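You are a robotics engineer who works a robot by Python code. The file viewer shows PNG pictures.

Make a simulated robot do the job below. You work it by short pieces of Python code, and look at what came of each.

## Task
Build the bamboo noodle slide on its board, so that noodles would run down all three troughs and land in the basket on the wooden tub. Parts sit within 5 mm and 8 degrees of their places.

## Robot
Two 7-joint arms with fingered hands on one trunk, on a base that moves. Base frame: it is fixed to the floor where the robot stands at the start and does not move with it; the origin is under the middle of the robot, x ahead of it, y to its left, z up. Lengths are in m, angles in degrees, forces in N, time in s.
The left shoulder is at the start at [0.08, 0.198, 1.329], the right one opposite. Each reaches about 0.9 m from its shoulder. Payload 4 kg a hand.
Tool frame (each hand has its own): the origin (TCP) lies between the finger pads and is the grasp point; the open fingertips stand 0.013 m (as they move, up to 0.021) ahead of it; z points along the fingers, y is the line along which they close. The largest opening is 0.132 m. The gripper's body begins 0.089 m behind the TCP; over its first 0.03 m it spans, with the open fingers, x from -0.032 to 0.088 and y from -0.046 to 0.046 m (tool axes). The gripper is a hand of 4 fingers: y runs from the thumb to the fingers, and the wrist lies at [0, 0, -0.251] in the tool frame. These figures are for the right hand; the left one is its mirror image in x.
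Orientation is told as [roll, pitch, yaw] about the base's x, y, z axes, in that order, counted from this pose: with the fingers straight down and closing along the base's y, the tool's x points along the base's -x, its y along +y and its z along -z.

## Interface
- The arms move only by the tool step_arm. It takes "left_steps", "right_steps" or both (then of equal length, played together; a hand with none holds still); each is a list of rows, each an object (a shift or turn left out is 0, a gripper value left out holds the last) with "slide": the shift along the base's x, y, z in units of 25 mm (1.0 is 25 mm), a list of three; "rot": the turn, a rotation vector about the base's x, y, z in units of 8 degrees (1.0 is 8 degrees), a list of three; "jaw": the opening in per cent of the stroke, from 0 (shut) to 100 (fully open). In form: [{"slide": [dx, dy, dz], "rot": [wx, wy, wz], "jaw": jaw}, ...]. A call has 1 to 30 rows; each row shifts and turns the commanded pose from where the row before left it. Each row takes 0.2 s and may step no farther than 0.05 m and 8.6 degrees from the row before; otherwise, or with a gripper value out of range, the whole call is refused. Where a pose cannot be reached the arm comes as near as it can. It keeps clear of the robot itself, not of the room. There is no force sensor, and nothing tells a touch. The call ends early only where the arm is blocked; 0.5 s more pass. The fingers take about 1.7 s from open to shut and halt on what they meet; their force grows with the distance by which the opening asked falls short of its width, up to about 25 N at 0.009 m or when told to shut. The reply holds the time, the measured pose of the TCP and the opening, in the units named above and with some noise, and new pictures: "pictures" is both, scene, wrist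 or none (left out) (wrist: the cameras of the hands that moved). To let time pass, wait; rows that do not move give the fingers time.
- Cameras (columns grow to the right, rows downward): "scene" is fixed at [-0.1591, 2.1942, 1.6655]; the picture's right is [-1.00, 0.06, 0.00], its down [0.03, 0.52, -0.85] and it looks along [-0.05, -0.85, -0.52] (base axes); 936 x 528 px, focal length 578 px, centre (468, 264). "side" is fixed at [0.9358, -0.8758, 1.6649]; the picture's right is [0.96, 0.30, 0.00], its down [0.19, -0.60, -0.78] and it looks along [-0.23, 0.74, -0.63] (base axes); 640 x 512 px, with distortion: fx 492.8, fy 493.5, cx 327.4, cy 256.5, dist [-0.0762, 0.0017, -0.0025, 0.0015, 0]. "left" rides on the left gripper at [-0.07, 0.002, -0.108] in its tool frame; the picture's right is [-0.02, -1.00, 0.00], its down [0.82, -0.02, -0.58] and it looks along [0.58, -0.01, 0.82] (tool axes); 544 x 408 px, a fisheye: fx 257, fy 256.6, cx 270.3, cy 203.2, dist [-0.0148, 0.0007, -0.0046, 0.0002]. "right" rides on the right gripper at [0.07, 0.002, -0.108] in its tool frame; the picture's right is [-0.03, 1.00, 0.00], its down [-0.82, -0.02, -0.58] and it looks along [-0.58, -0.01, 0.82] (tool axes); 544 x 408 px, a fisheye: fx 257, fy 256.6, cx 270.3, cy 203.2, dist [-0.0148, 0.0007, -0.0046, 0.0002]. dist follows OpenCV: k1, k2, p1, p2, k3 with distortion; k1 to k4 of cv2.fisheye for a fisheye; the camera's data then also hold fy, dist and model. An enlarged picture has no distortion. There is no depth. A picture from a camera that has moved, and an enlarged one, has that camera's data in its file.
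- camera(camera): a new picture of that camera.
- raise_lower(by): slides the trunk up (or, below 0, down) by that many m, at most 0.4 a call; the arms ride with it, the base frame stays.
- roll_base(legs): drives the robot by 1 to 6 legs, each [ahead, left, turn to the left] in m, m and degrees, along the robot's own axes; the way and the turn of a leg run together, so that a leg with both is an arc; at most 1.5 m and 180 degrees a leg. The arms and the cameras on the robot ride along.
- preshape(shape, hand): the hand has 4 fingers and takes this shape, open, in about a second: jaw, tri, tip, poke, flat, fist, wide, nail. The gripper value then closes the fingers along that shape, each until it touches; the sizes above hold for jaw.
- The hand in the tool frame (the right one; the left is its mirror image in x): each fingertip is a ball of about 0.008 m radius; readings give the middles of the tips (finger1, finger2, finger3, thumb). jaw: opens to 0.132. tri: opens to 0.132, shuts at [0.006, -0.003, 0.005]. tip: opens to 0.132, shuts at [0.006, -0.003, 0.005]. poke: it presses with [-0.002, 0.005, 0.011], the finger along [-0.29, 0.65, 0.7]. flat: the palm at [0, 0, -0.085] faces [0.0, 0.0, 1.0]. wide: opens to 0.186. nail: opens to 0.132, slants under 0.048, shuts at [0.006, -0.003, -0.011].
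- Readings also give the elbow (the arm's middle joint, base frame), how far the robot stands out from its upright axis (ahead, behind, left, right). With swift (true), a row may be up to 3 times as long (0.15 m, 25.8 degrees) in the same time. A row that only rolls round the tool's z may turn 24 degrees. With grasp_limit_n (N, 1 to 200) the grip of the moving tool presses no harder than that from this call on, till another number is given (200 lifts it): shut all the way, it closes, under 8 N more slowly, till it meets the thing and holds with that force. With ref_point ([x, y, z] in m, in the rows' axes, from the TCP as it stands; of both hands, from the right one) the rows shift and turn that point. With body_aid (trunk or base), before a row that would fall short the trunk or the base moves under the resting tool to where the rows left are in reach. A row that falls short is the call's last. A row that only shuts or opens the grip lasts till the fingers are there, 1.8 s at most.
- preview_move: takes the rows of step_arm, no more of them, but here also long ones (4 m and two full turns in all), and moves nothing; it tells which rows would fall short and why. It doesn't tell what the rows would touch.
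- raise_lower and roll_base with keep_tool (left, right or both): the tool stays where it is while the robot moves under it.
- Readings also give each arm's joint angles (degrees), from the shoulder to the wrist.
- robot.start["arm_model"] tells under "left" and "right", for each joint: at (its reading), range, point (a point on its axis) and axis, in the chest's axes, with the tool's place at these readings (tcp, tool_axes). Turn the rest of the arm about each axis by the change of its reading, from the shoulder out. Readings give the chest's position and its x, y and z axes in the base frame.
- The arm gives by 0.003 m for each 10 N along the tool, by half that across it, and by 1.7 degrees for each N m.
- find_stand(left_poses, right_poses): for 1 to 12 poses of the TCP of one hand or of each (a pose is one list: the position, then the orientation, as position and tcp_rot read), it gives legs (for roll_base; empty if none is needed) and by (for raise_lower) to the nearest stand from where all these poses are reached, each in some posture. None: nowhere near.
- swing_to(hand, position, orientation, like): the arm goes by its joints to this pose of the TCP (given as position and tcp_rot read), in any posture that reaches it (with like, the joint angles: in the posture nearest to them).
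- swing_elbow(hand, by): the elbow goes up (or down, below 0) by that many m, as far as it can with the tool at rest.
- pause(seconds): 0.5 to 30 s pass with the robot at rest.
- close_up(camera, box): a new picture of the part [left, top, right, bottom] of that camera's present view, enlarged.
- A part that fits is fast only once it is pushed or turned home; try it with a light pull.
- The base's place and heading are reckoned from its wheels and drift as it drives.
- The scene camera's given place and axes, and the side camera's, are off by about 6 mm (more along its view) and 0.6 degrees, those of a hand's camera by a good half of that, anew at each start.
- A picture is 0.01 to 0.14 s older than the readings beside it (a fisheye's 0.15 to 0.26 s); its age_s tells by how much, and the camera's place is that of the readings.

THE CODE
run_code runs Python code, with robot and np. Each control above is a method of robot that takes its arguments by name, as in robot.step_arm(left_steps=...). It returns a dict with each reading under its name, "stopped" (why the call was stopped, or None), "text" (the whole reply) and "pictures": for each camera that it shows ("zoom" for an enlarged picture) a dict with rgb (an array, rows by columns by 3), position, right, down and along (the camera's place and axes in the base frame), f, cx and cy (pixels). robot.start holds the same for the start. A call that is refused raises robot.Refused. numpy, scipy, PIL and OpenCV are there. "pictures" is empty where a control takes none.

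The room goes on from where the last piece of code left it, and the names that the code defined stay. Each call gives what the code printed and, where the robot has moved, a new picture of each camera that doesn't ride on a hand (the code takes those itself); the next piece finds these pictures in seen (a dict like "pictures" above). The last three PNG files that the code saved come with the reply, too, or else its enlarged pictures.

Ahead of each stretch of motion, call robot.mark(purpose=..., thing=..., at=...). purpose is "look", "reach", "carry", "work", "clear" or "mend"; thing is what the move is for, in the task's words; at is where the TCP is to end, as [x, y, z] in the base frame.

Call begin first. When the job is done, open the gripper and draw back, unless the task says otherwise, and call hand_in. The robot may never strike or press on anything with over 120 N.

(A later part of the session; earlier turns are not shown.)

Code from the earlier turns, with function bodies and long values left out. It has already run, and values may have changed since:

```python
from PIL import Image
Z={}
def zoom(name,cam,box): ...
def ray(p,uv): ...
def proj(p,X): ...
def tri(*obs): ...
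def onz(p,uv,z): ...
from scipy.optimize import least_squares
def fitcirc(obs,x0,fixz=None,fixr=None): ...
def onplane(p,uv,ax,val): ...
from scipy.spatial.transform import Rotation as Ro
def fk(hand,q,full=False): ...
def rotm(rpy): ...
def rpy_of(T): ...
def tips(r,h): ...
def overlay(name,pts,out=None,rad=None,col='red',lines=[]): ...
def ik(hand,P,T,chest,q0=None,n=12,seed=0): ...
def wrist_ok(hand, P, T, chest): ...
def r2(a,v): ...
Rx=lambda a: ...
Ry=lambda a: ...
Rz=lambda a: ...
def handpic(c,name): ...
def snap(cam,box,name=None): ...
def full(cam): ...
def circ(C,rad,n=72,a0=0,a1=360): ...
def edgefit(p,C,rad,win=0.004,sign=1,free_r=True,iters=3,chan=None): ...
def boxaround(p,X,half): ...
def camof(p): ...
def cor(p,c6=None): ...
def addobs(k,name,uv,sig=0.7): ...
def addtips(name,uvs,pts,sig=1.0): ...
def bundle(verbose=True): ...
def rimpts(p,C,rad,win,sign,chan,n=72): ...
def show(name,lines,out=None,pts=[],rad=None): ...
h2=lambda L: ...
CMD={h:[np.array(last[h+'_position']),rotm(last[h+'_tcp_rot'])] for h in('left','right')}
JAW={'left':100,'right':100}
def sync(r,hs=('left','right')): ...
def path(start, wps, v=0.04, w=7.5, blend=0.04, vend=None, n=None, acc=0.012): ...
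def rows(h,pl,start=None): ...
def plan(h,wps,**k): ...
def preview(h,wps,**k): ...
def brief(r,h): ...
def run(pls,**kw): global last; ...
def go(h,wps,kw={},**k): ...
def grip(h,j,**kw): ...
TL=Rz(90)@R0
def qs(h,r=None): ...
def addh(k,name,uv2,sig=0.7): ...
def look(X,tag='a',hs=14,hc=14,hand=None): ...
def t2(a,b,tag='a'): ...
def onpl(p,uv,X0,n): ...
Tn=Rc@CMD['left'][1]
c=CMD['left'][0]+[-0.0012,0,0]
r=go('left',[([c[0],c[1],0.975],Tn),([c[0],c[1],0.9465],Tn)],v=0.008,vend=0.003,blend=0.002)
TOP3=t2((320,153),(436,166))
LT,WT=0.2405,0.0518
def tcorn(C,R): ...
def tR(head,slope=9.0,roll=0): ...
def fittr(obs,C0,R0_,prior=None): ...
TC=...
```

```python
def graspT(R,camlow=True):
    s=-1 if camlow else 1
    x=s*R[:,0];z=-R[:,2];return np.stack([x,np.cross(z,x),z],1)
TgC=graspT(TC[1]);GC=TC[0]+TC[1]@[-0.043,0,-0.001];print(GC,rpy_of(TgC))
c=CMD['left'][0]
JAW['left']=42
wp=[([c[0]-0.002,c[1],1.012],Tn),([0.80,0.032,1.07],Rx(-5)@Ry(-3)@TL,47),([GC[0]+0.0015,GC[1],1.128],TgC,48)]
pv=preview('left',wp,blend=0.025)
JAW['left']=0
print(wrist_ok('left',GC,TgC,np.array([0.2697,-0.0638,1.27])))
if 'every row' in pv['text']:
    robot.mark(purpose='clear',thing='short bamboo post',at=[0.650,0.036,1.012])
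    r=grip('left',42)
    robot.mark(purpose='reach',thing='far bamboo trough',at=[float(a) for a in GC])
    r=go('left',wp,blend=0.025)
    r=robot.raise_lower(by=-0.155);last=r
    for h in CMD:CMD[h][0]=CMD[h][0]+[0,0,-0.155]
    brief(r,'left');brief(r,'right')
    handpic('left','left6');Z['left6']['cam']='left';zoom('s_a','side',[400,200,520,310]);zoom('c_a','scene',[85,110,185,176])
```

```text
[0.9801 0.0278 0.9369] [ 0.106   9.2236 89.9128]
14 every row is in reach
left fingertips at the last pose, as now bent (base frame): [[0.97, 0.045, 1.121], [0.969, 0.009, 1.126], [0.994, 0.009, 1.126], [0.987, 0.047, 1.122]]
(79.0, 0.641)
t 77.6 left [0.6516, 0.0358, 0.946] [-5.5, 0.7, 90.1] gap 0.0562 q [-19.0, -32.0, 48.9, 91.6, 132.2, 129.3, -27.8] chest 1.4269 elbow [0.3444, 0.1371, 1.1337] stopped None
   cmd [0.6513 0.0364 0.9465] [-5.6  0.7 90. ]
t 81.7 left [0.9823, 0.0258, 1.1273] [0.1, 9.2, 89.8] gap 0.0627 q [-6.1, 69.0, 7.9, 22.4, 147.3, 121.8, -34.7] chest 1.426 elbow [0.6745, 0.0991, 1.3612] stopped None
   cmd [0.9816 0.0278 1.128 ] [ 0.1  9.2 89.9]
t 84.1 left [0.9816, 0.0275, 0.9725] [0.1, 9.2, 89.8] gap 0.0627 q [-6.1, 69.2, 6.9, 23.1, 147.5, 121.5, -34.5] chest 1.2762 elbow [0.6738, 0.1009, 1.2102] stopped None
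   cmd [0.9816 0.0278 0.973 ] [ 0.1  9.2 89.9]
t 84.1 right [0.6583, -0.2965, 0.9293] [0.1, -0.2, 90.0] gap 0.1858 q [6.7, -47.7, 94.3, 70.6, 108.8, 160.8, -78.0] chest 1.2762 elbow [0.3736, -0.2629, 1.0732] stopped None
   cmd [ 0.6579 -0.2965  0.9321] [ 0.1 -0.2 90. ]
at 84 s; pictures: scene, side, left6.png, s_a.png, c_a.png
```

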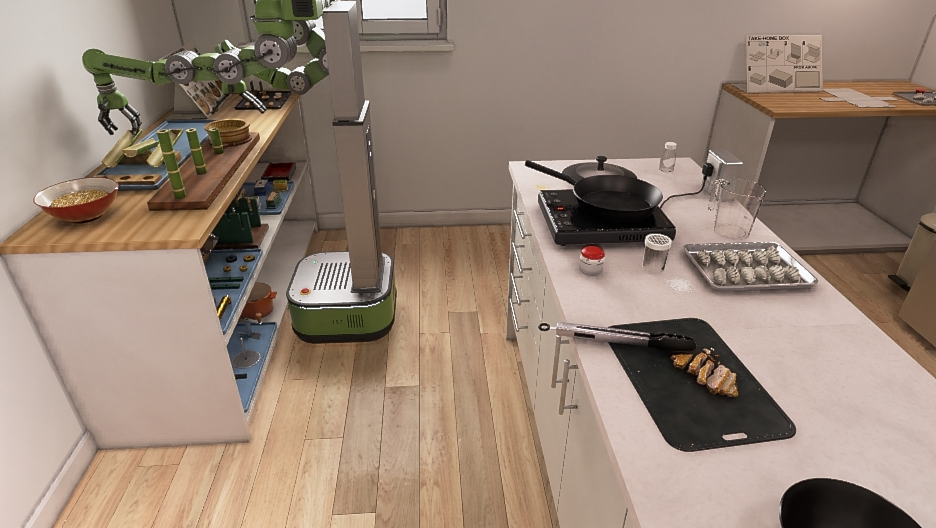

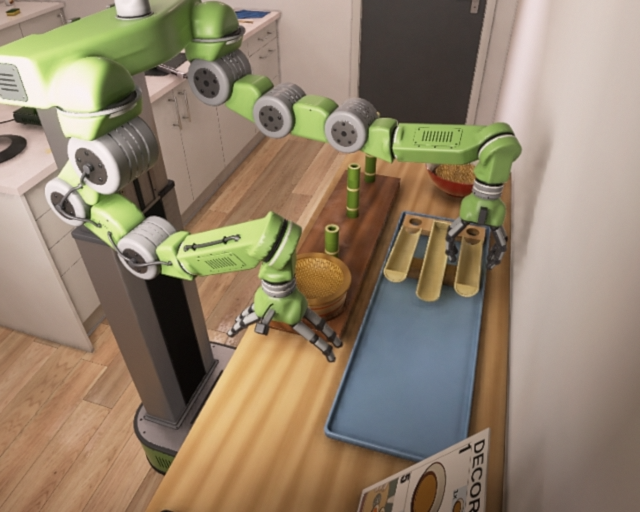

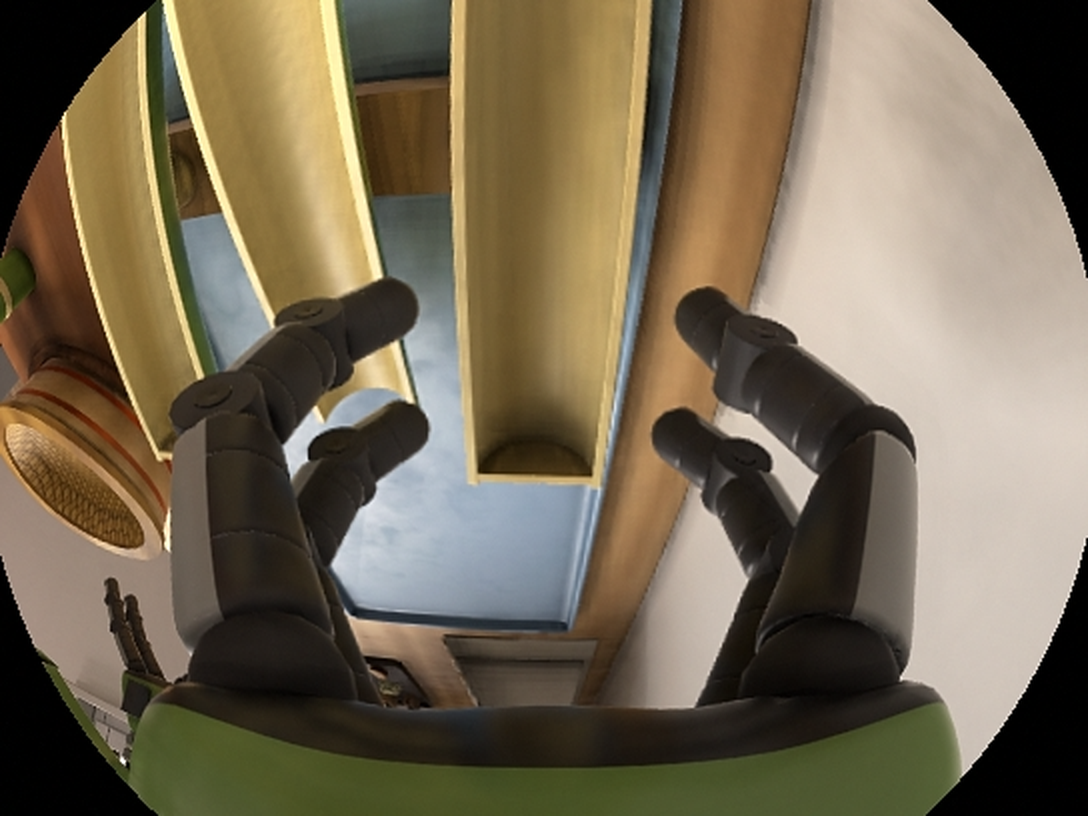

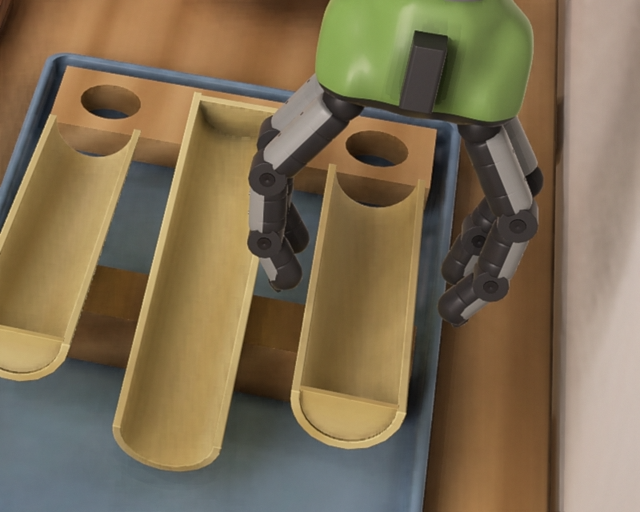

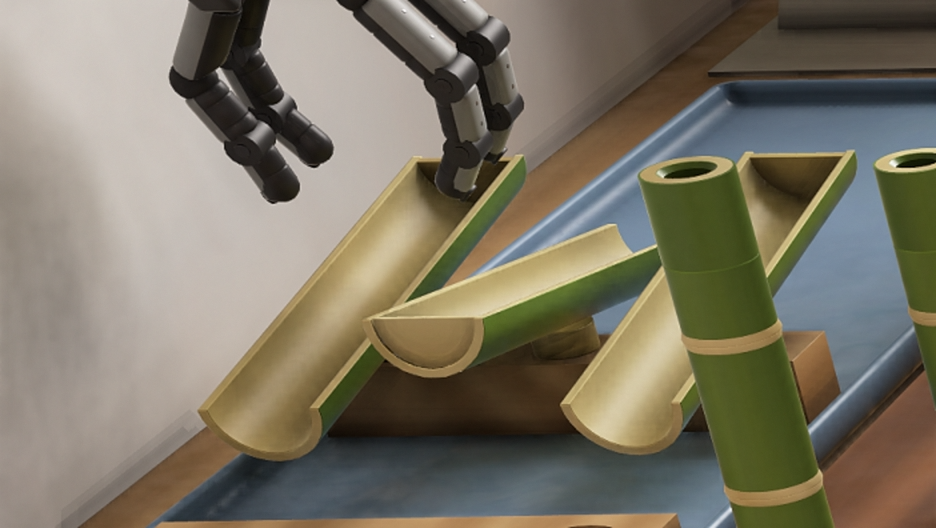

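```python
p=cor('left6');n=TC[1][:,2]
for uv in [(468,486),(601,488),(450,100),(646,100),(455,280),(630,280)]:print(uv,onpl(p,np.array(uv)/2,TC[0],n))
X0=np.array(last['left_position'])+0.005*TgC[:,2]
tp=np.array([onpl(p,np.array(u)/2,X0,n) for u in [(391,305),(406,425),(700,313),(674,431)]]);print(tp.mean(0),X0)
print(tri((cor('s_a'),(454,304)),(cor('c_a'),(314,148))),tri((cor('s_a'),(458,268)),(cor('c_a'),(281,184))),tri((cor('s_a'),(293,238)),(cor('c_a'),(453,178))));print(tips(last,'left'))
pv=preview('left',[([0.9812,GC[1],0.937],TgC)],v=0.015)
```

```text
(468, 486) [ 0.9552 -0.0473  0.9502]
(601, 488) [ 1.0069 -0.0464  0.9499]
(450, 100) [0.9553 0.0886 0.9281]
(646, 100) [1.0074 0.0904 0.9277]
(455, 280) [0.9555 0.0357 0.9367]
(630, 280) [1.0075 0.0374 0.9363]
[0.9823 0.0268 0.9675] [0.9816 0.0267 0.9676]
(array([1.0194, 0.0091, 0.9722]), [1.579807353989731e-06, 1.5798073539997233e-06]) (array([1.0202, 0.0442, 0.9667]), [0.00020328469408745404, 0.00020328469408712095]) (array([0.9424, 0.0432, 0.9679]), [0.0006342225634741566, 0.0006342225634740651])
[[0.9429 0.045  0.9645]
 [0.9418 0.0092 0.9711]
 [1.0211 0.0085 0.9703]
 [1.0213 0.0456 0.9644]]
3 every row is in reach
left fingertips at the last pose, as now bent (base frame): [[0.942, 0.045, 0.929], [0.942, 0.009, 0.935], [1.02, 0.009, 0.934], [1.021, 0.045, 0.928]]
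at 84 s; pictures: scene, side
```

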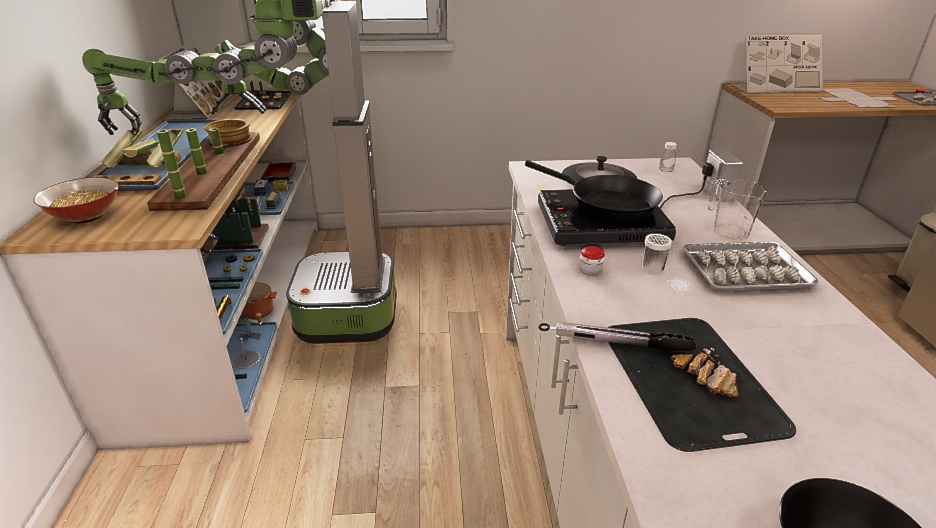

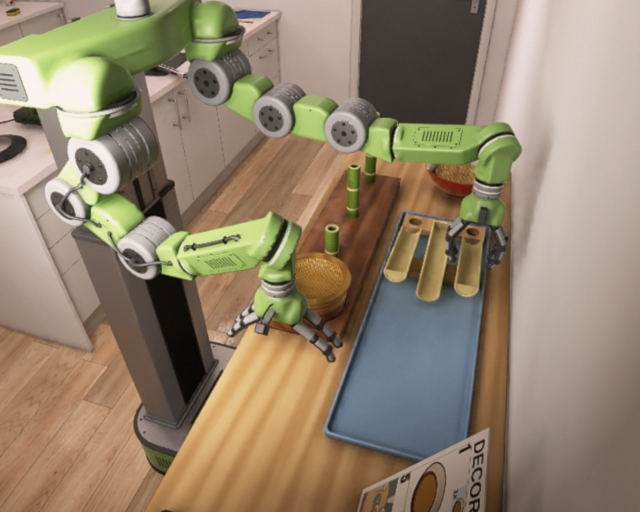

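```python
r=go('left',[([0.9810,GC[1],0.9362],TgC)],v=0.015)
r=grip('left',0,grasp_limit_n=14);print(r['left_fingertips'])
handpic('left','left7');Z['left7']['cam']='left';zoom('s_a','side',[410,210,510,305]);zoom('c_a','scene',[90,115,180,172])
```

```text
t 85.2 left [0.9806, 0.0274, 0.9348] [0.2, 9.2, 89.8] gap 0.0627 q [-6.1, 69.5, 1.7, 23.4, 151.2, 114.7, -31.5] chest 1.2762 elbow [0.674, 0.0992, 1.1951] stopped None
   cmd [0.981  0.0278 0.9362] [ 0.1  9.2 89.9]
t 86.5 left [0.9807, 0.0273, 0.9344] [0.1, 9.2, 89.8] gap 0.0441 q [-6.1, 69.4, 1.7, 23.4, 151.3, 114.6, -31.4] chest 1.2762 elbow [0.674, 0.0992, 1.1951] stopped None
   cmd [0.981  0.0278 0.9362] [ 0.1  9.2 89.9]
[[-0.0185, 0.0287, 0.0052], [0.0184, 0.029, 0.0041], [0.0177, -0.0286, 0.0053], [-0.0189, -0.0296, 0.0052]]
at 87 s; pictures: scene, side, left7.png, s_a.png, c_a.png
```

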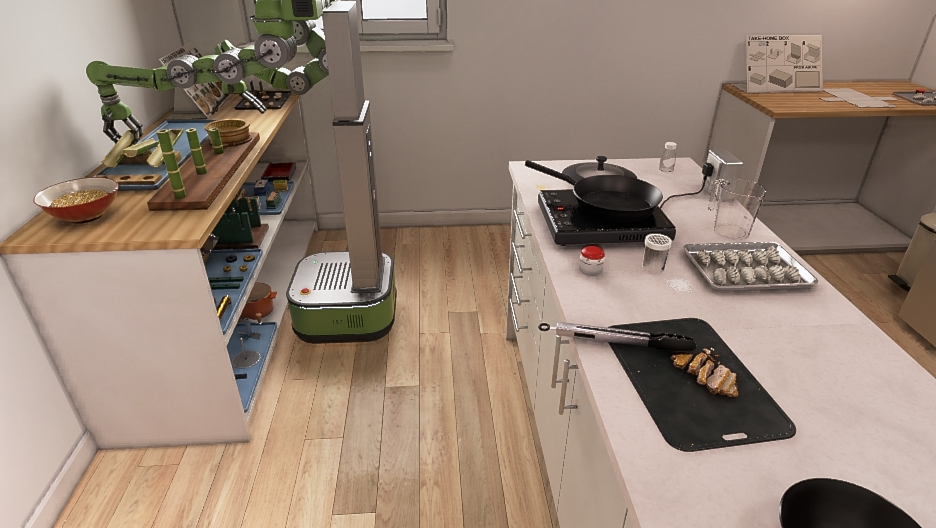

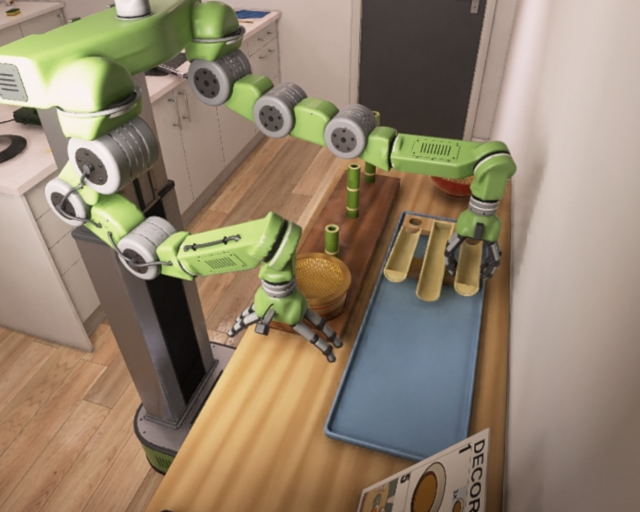

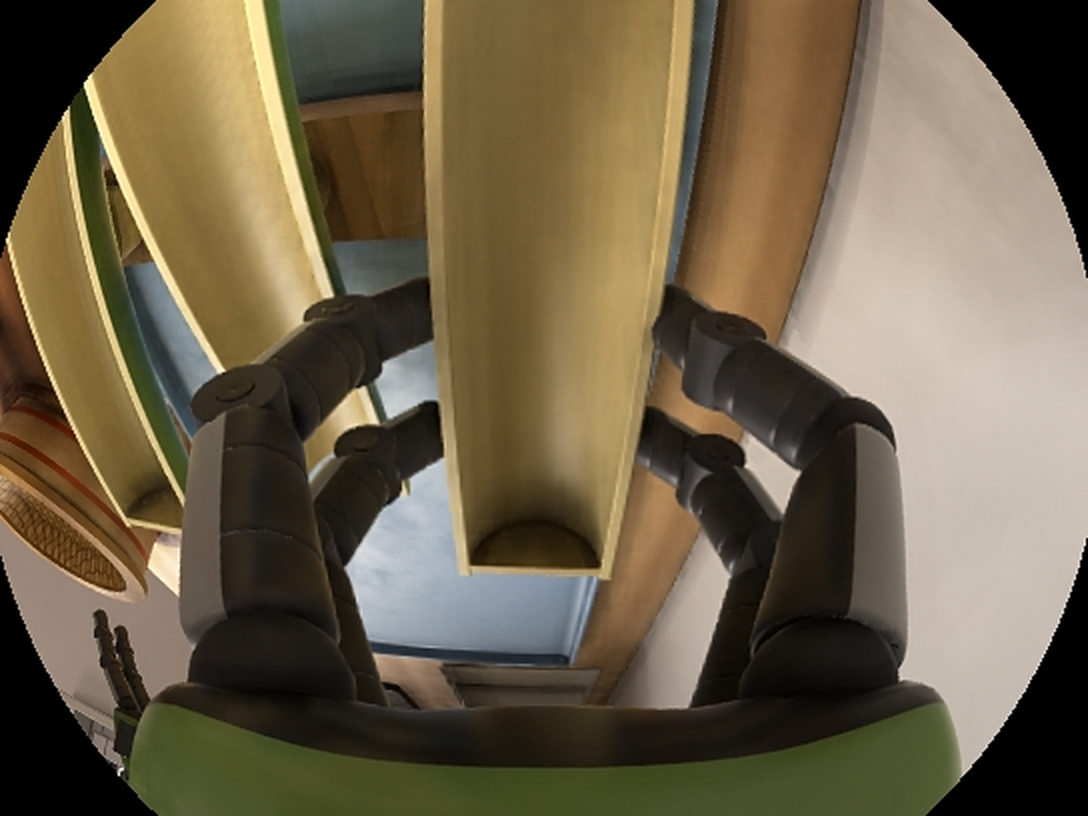

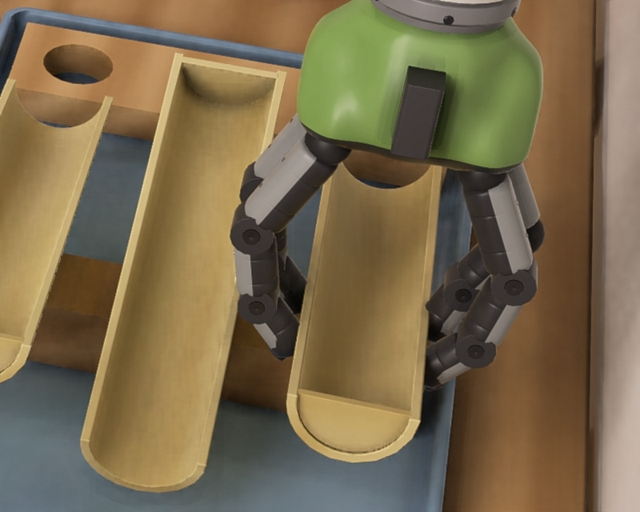

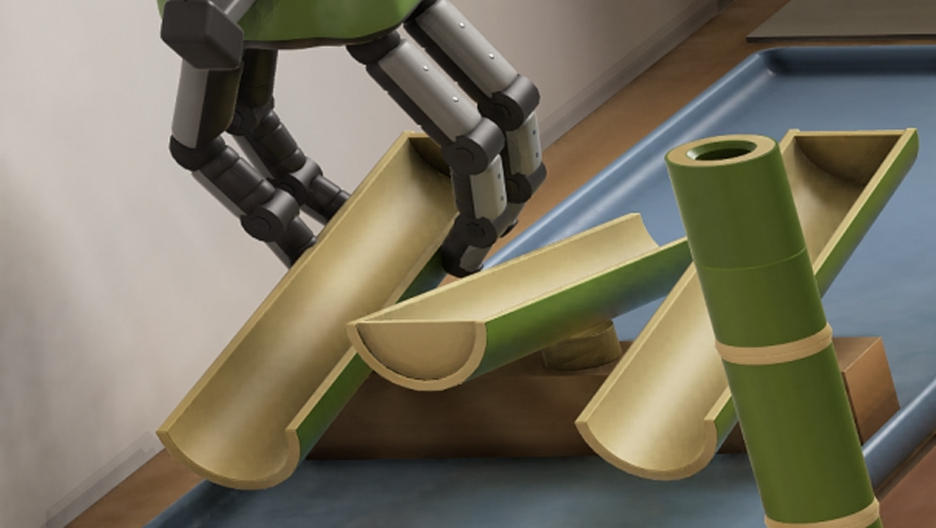

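```python
G0={'P':np.array(last['left_position']),'T':rotm(last['left_tcp_rot'])}
robot.mark(purpose='carry',thing='far bamboo trough',at=[0.6535,0.073,1.015])
r=robot.raise_lower(by=0.153);last=r
for h in CMD:CMD[h][0]=CMD[h][0]+[0,0,0.153]
brief(r,'left');print(r['left_fingertips'],r['trunk travel left (down, up)'])
handpic('left','left8');Z['left8']['cam']='left';look([0.98,0.066,1.065],hs=48,hc=28)
```

```text
t 88.8 left [0.9796, 0.0278, 1.0869] [0.2, 9.2, 89.8] gap 0.0441 q [-6.0, 68.7, 3.7, 22.1, 151.2, 114.7, -31.6] chest 1.426 elbow [0.6735, 0.1011, 1.35] stopped None
   cmd [0.981  0.0278 1.0892] [ 0.1  9.2 89.9]
[[-0.0185, 0.0287, 0.0052], [0.0184, 0.029, 0.0041], [0.0177, -0.0286, 0.0053], [-0.0189, -0.0296, 0.0052]] [-0.836, 0.004]
at 89 s; pictures: scene, side, left8.png, s_a.png, c_a.png
```

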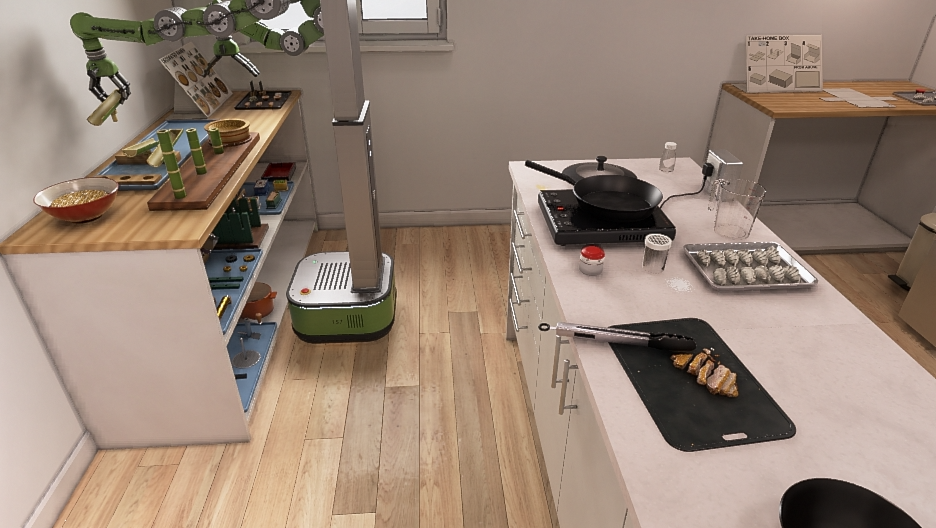

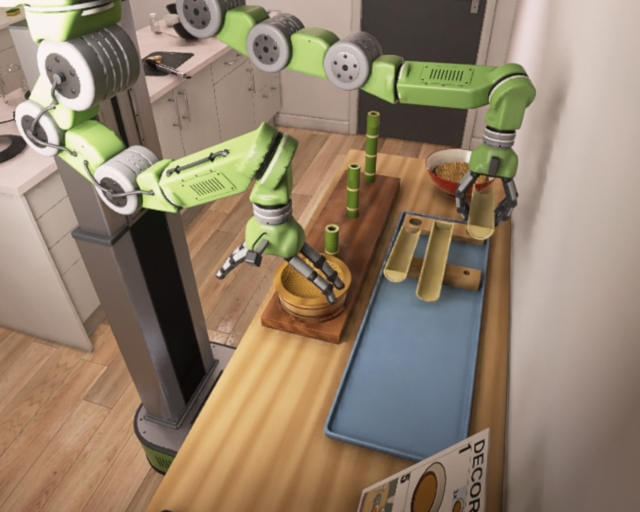

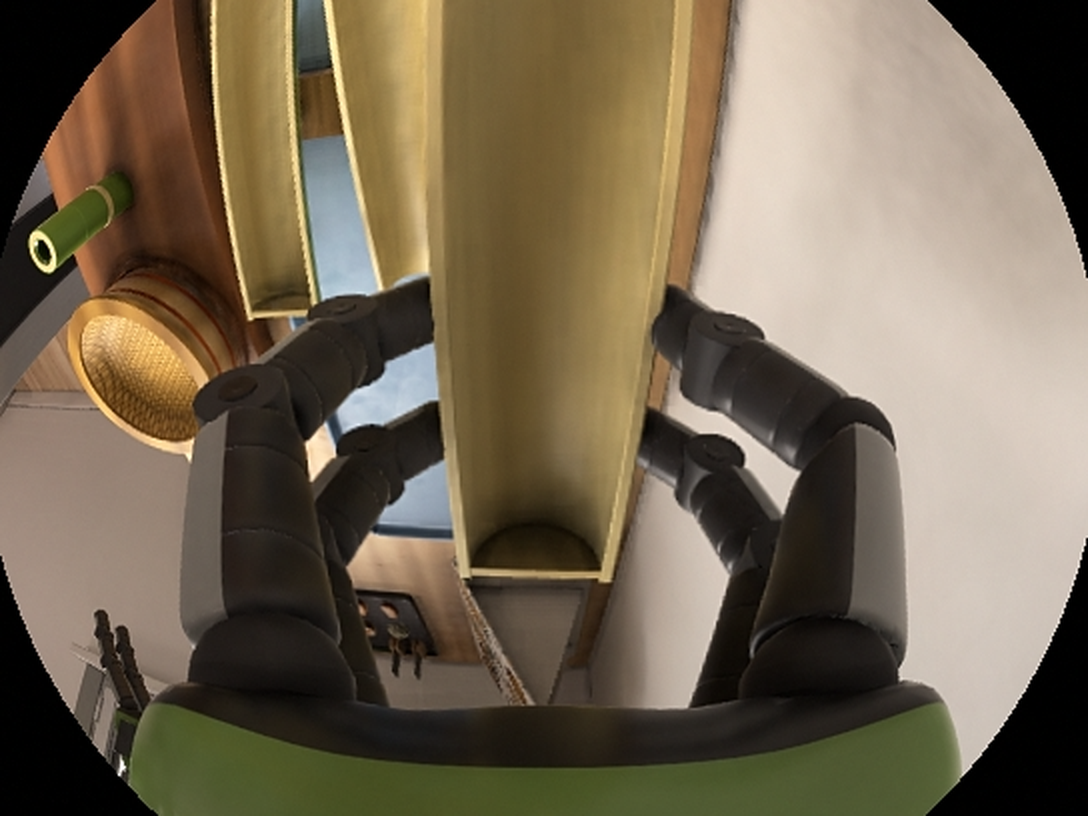

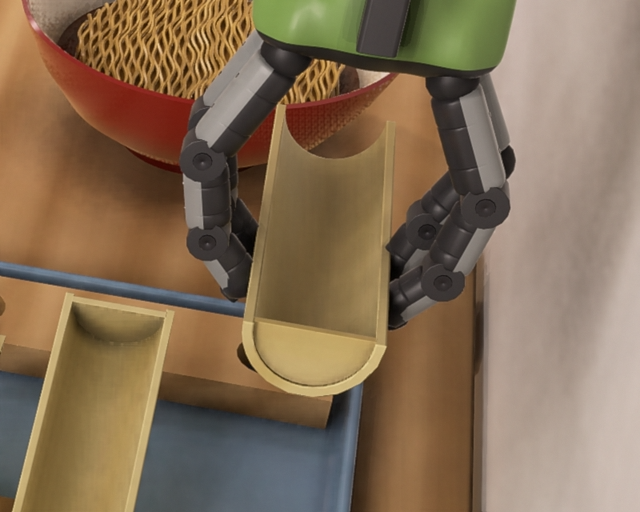

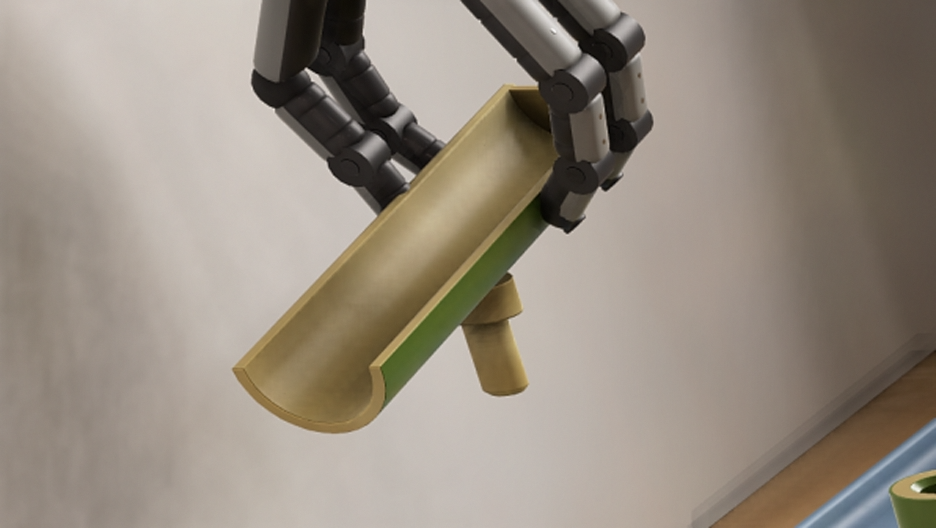

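```python
Ch,Rh=fittr([('hiL','s_a',(243,319)),('hiR','s_a',(387,347)),('loL','s_a',(276,103)),('loR','s_a',(395,122)),('hiR','c_a',(507,86)),('loR','c_a',(232,370)),('loL','c_a',(383,367))],[0.98,0.07,1.08],tR(90))
p=cor('c_a');a,b=onplane(p,(483,390),1,0.065),onplane(p,(528,382),1,0.065);print('peg',a,b,np.linalg.norm(a-b),'tip',onplane(p,(506,388),1,0.065),'seat',onplane(p,(485,316),1,0.065))
def pegpt(C,R,depth):return C+R@Ry(-9)@np.array([-0.0046,0,-0.0377-depth])
print(pegpt(Ch,Rh,0),pegpt(Ch,Rh,0.026))
show('c_a',[circ(pegpt(Ch,Rh,0),0.014,a1=359),circ(pegpt(Ch,Rh,0.026),0.007,a1=359)],'a')
p=snap('side',[450,260,486,290],'s_rh');Image.fromarray(p['rgb']).save('b.png')
```

```text
C [0.9803 0.0719 1.0832] head,slope,roll [89.9  9.8  1.1] res [0.5 0.3 0.3 0.4 0.6 0.4 0.7]
peg [0.9902 0.065  1.0162] [0.9727 0.065  1.0191] 0.01780820352987673 tip [0.9815 0.065  1.0169] seat [0.9809 0.065  1.0447]
[0.9796 0.0667 1.0456] [0.9791 0.0663 1.0196]
at 89 s; pictures: a.png, b.png
```

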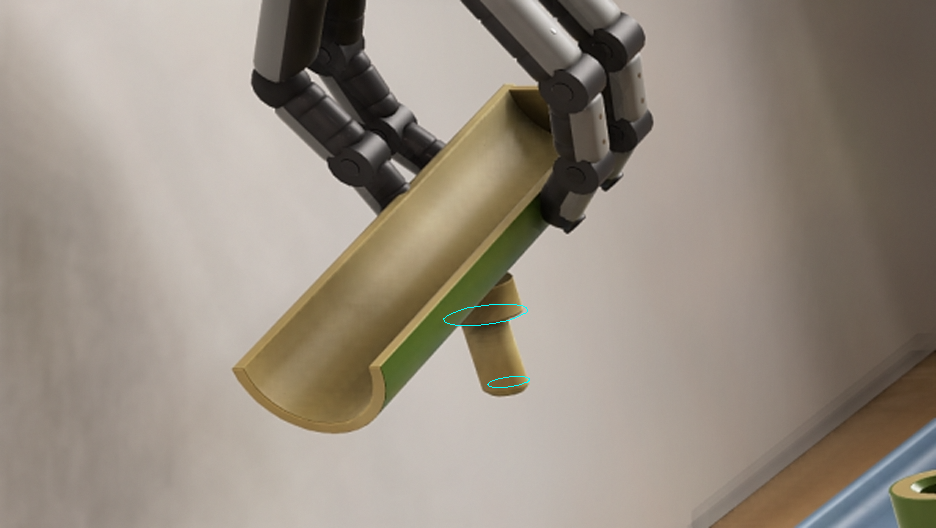

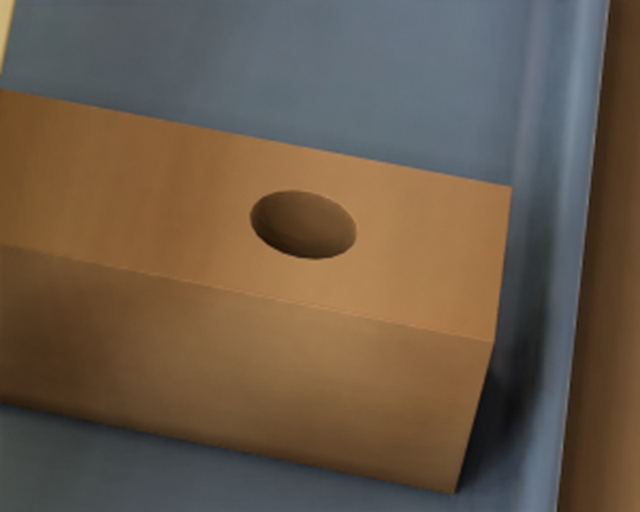

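```python
print('rack hole',onz(cor('s_rh'),(303.5,224),0.8932),pegpt(*TC,0), np.linalg.norm(onz(cor('s_rh'),(250,219),0.8932)-onz(cor('s_rh'),(357,230),0.8932)))
def target(Ch,Rh,top,gapz,head=-89.9):
    Pm=np.array(last['left_position']);Rd=tR(head);D=Rd@Rh.T
    tip=pegpt(Ch,Rh,0.028);return np.array(top)+[0,0,gapz]-D@(tip-Pm),D@CMD['left'][1]
P3,T3=target(Ch,Rh,[0.653,0.0355,0.9738],0.009);print(P3,rpy_of(T3))
c,Tc=CMD['left']
wp=[([0.90,0.035,1.092],Rz(35)@Tc),([0.79,0.048,1.092],Rz(105)@Tc),([0.70,0.066,1.085],Rz(165)@Tc),([P3[0],P3[1],P3[2]+0.022],T3),(P3,T3)]
pv=preview('left',wp,blend=0.03,v=0.04,w=7.8);print(len(plan('left',wp,blend=0.03,v=0.04,w=7.8)))
look([0.653,0.0355,0.974],'b',hs=12,hc=11)
```

```text
rack hole [0.98   0.0663 0.8932] [0.9801 0.0657 0.8933] 0.017133057959039917
[0.6535 0.075  1.0515] [ -0.9431   8.3811 -89.883 ]
27 every row is in reach
left fingertips at the last pose, as now bent (base frame): [[0.682, 0.057, 1.043], [0.682, 0.093, 1.049], [0.624, 0.092, 1.049], [0.624, 0.056, 1.043]]
27
at 89 s; pictures: scene, side, s_b.png, c_b.png
```

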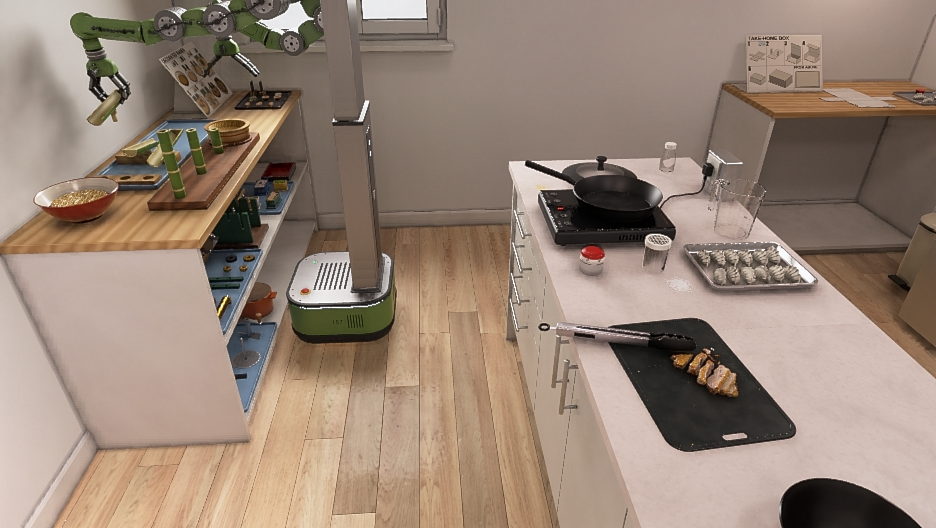

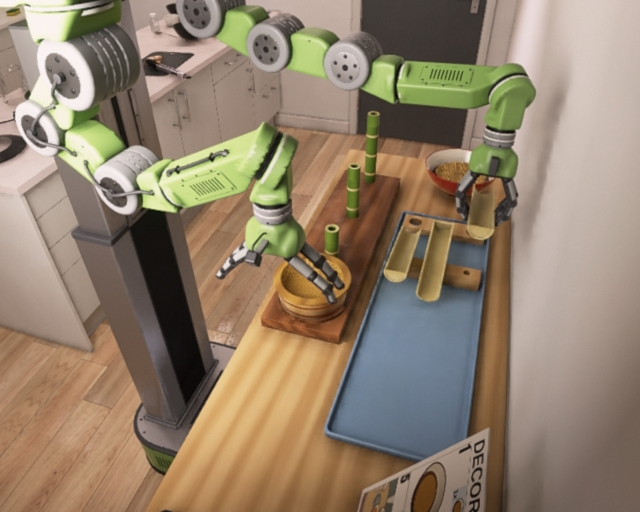

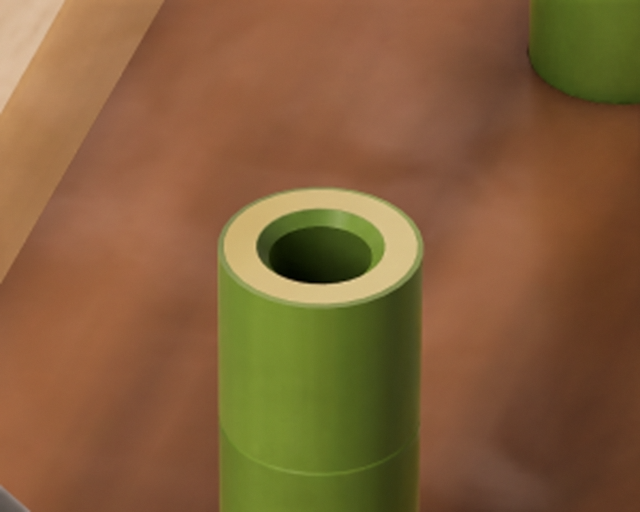

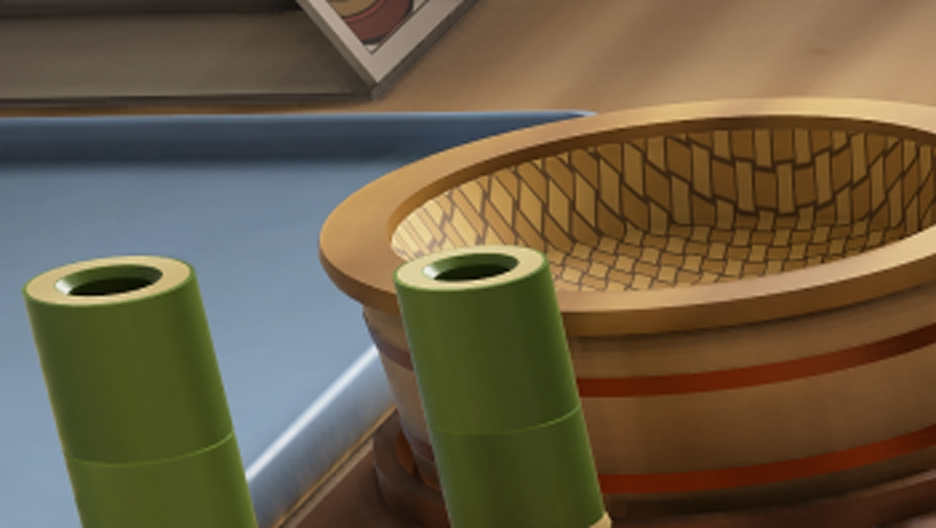

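```python
def pegpt(C,R,depth):return C+R@Ry(-9)@np.array([-0.0042,0,-0.0377-depth])
TOP3=t2((320.5,246),(470,267),'b')[0];print(TOP3)
P3,T3=target(Ch,Rh,TOP3,0.009);print(P3,rpy_of(T3))
wp=[([0.90,0.035,1.092],Rz(35)@Tc),([0.79,0.048,1.092],Rz(105)@Tc),([0.70,0.066,1.085],Rz(165)@Tc),([P3[0],P3[1],P3[2]+0.022],T3),(P3,T3)]
r=go('left',wp,blend=0.03,v=0.04,w=7.8);print(r['left_fingertips'])
look([0.653,0.0355,1.03],hs=50,hc=26);look([0.653,0.0355,0.99],'b',hs=14,hc=12)
Image.fromarray(Z['s_a']['rgb']).save('a.png');Image.fromarray(Z['c_a']['rgb']).save('b.png');Image.fromarray(Z['c_b']['rgb']).save('c.png')
```

```text
[0.653  0.0368 0.9739]
[0.6534 0.0767 1.0516] [ -0.9431   8.3811 -89.883 ]
t 95.3 left [0.6543, 0.0769, 1.0521] [-0.9, 8.6, -90.0] gap 0.0441 q [-17.1, -40.1, 82.6, 72.3, 97.4, 163.3, 119.5] chest 1.4341 elbow [0.3785, 0.1266, 1.2045] stopped None
   cmd [0.6534 0.0767 1.0516] [ -0.9   8.4 -89.9]
[[-0.0185, 0.0287, 0.0052], [0.0184, 0.029, 0.0041], [0.0177, -0.0286, 0.0053], [-0.0189, -0.0296, 0.0052]]
at 95 s; pictures: scene, side, a.png, b.png, c.png
```

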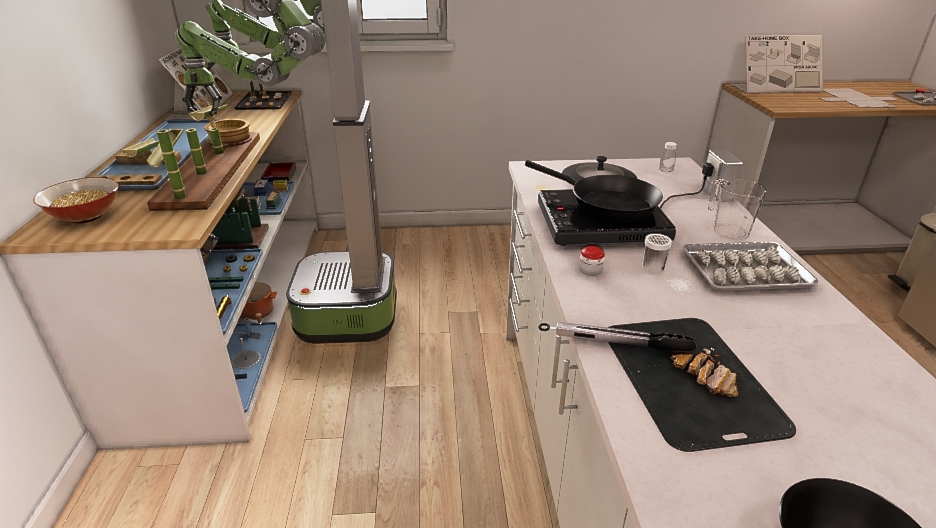

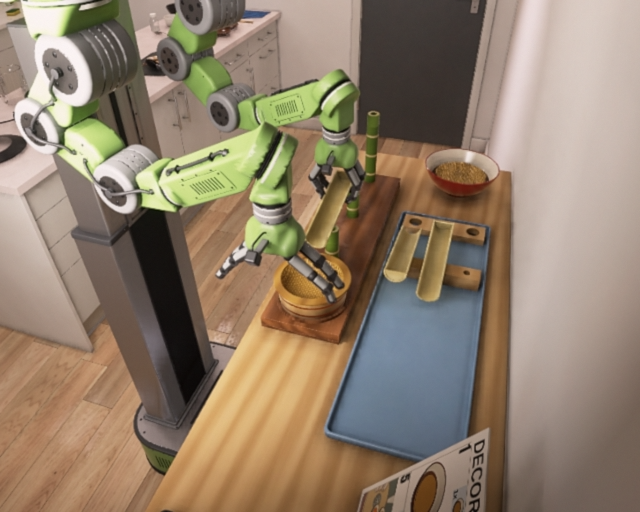

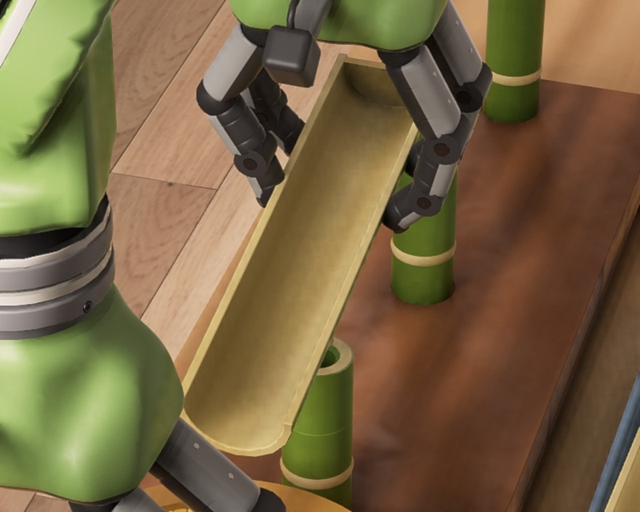

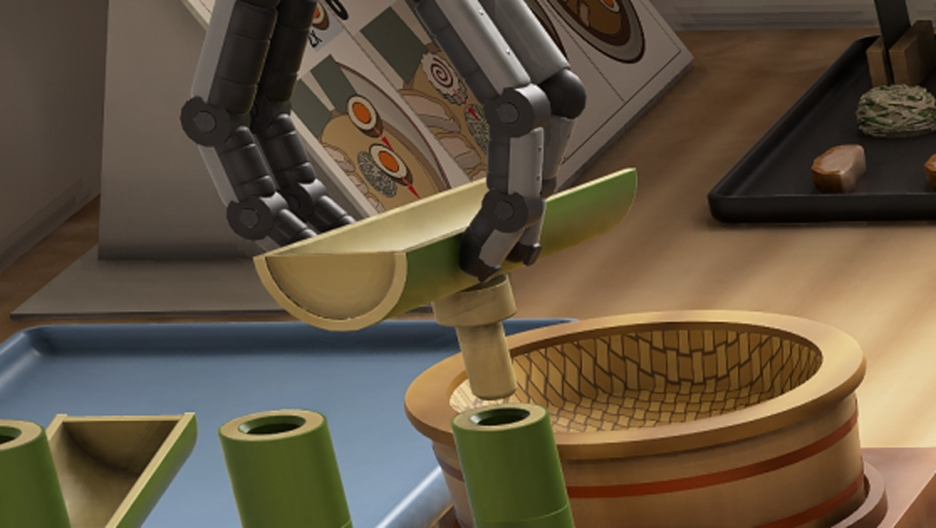

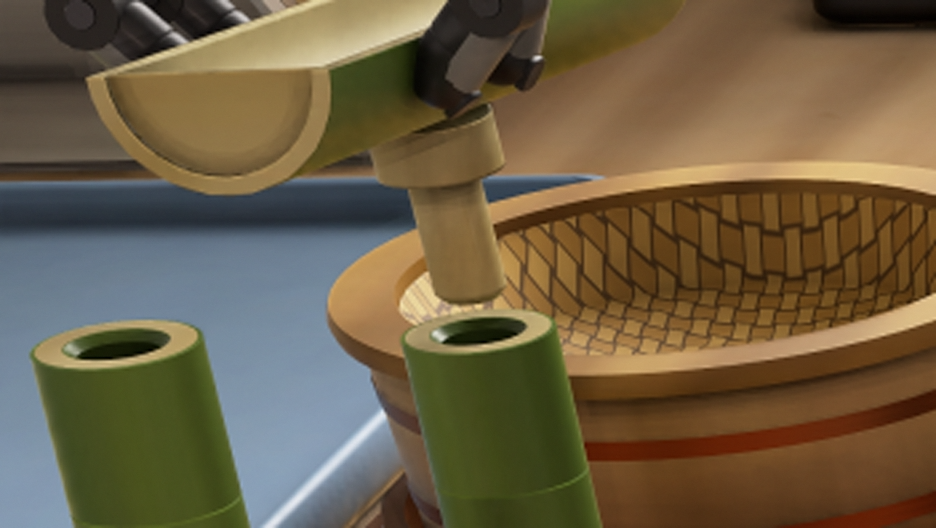

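```python
Ch,Rh=fittr([('hiR','s_a',(338,55)),('loR','s_a',(183,417)),('loL','s_a',(292,428)),('hiL','c_a',(253,257)),('hiR','c_a',(407,251)),('loR','c_a',(636,167)),('hiL','c_b',(86,77)),('hiR','c_b',(330,67))],[0.653,0.03,1.05],tR(-90))
tip=pegpt(Ch,Rh,0.028);print('tip',tip,'top',TOP3,'axis',Rh@Ry(-9)[:,2])
print('seen tip',onplane(cor('c_b'),(471,294),1,tip[1]),'seen seat',onplane(cor('c_b'),(441,175),1,tip[1]),'seen top',onplane(cor('c_b'),(479,330),1,TOP3[1]),pegpt(Ch,Rh,0))
```

```text
C [0.6561 0.0283 1.0482] head,slope,roll [-89.7   9.2  -0.6] res [1.5 3.8 2.6 0.8 0.3 1.3 0.8 0.5]
tip [0.6554 0.0327 0.9825] top [0.653  0.0368 0.9739] axis [ 0.0098 -0.0031  0.9999]
seen tip [0.6547 0.0327 0.9814] seen seat [0.6553 0.0327 1.0094] seen top [0.6531 0.0368 0.9741] [0.6557 0.0326 1.0105]
at 95 s; pictures: none, as the robot has not moved
```

```python
cs=tcorn(Ch,Rh)
p=snap('side',boxaround(cor('side0'),(cs['loL']+cs['loR'])/2,16),'s_lo');Image.fromarray(p['rgb']).save('s_lo.png')
p=snap('side',boxaround(cor('side0'),(cs['hiL']+cs['hiR'])/2,16),'s_hi');Image.fromarray(p['rgb']).save('s_hi.png')
handpic('left','left9');Z['left9']['cam']='left'
```

```text
at 95 s; pictures: s_lo.png, s_hi.png, left9.png
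```

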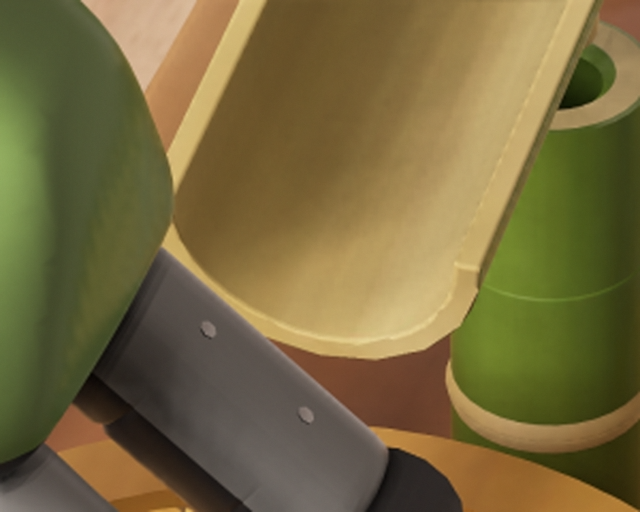

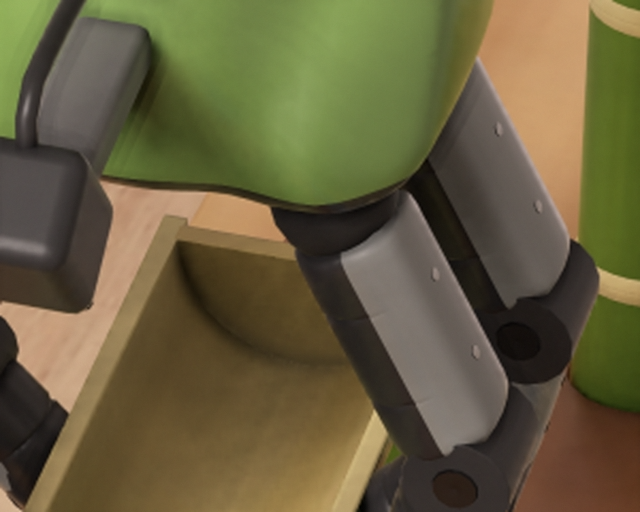

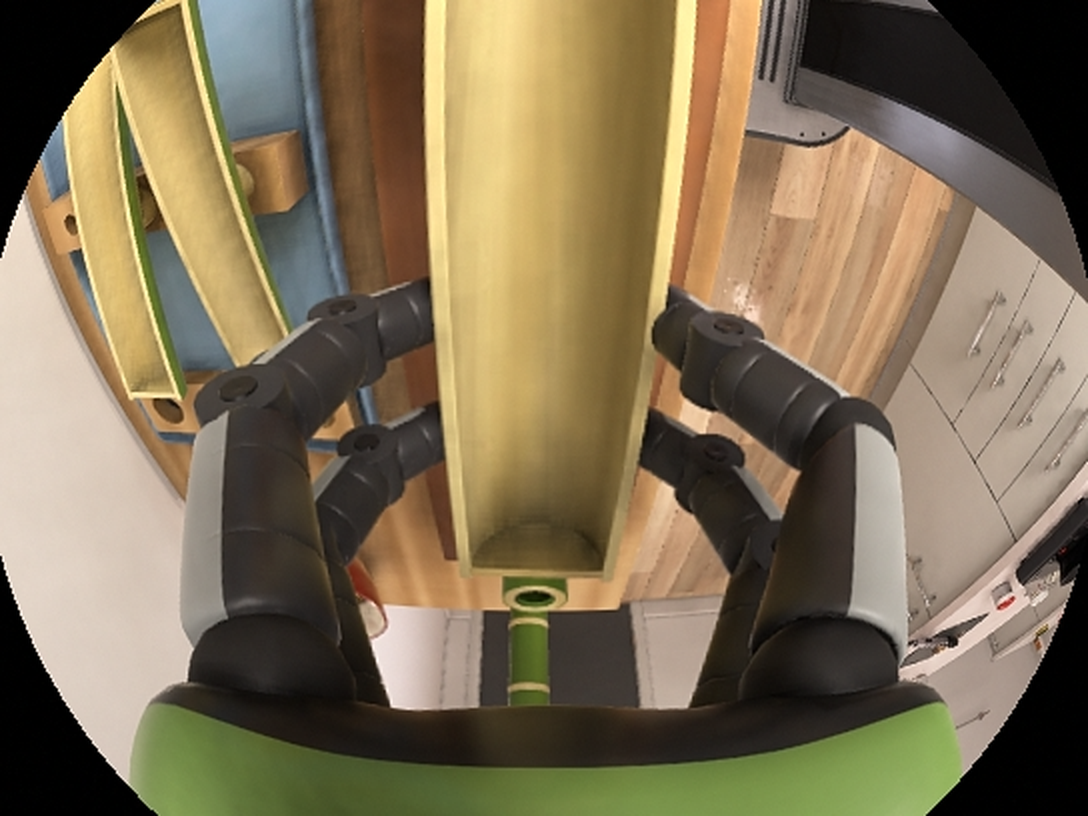

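```python
Ch,Rh=fittr([('hiR','s_hi',(167,216)),('loL','s_lo',(479,268)),('hiL','c_a',(253,257)),('hiR','c_a',(407,251)),('loR','c_a',(636,167)),('hiL','c_b',(86,77)),('hiR','c_b',(330,67))],[0.653,0.03,1.05],tR(-90))
tip=pegpt(Ch,Rh,0.028);print('tip',tip,'top',TOP3,'axis',Rh@Ry(-9)[:,2])
print('seen tip',onplane(cor('c_b'),(471,294),1,tip[1]),'seen seat',onplane(cor('c_b'),(441,175),1,tip[1]),pegpt(Ch,Rh,0))
```

```text
C [0.6544 0.0312 1.0493] head,slope,roll [-90.1   8.9  -1.2] res [0.4 0.5 0.1 0.3 0.5 0.2 0.3]
tip [0.653  0.0352 0.9836] top [0.653  0.0368 0.9739] axis [0.0214 0.0022 0.9998]
seen tip [0.6537 0.0352 0.9822] seen seat [0.6544 0.0352 1.0102] [0.6536 0.0353 1.0116]
at 95 s; pictures: none, as the robot has not moved
```

```python
robot.mark(purpose='carry',thing='far bamboo trough',at=[0.652,0.078,1.014])
c=CMD['left'][0]+[-0.0016,0.0015,0];Tq=Ry(-1.0)@CMD['left'][1]
r=go('left',[([c[0],c[1],1.047],Tq),([c[0],c[1],1.0138],Tq)],v=0.007,vend=0.003,blend=0.002);print(r['left_fingertips'])
look([0.653,0.0355,1.0],hs=50,hc=26);handpic('left','left9');Z['left9']['cam']='left'
```

```text
t 96.9 left [0.6521, 0.0758, 1.0126] [0.1, 8.5, -89.5] gap 0.0441 q [-17.4, -38.4, 73.4, 76.5, 108.8, 150.6, 132.2] chest 1.4342 elbow [0.3667, 0.1247, 1.1839] stopped None
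   cmd [0.6518 0.0782 1.0138] [  0.1   8.4 -89.7]
[[-0.0185, 0.0287, 0.0052], [0.0184, 0.029, 0.0041], [0.0177, -0.0286, 0.0053], [-0.0189, -0.0296, 0.0052]]
at 97 s; pictures: scene, side, s_a.png, c_a.png, left9.png
```

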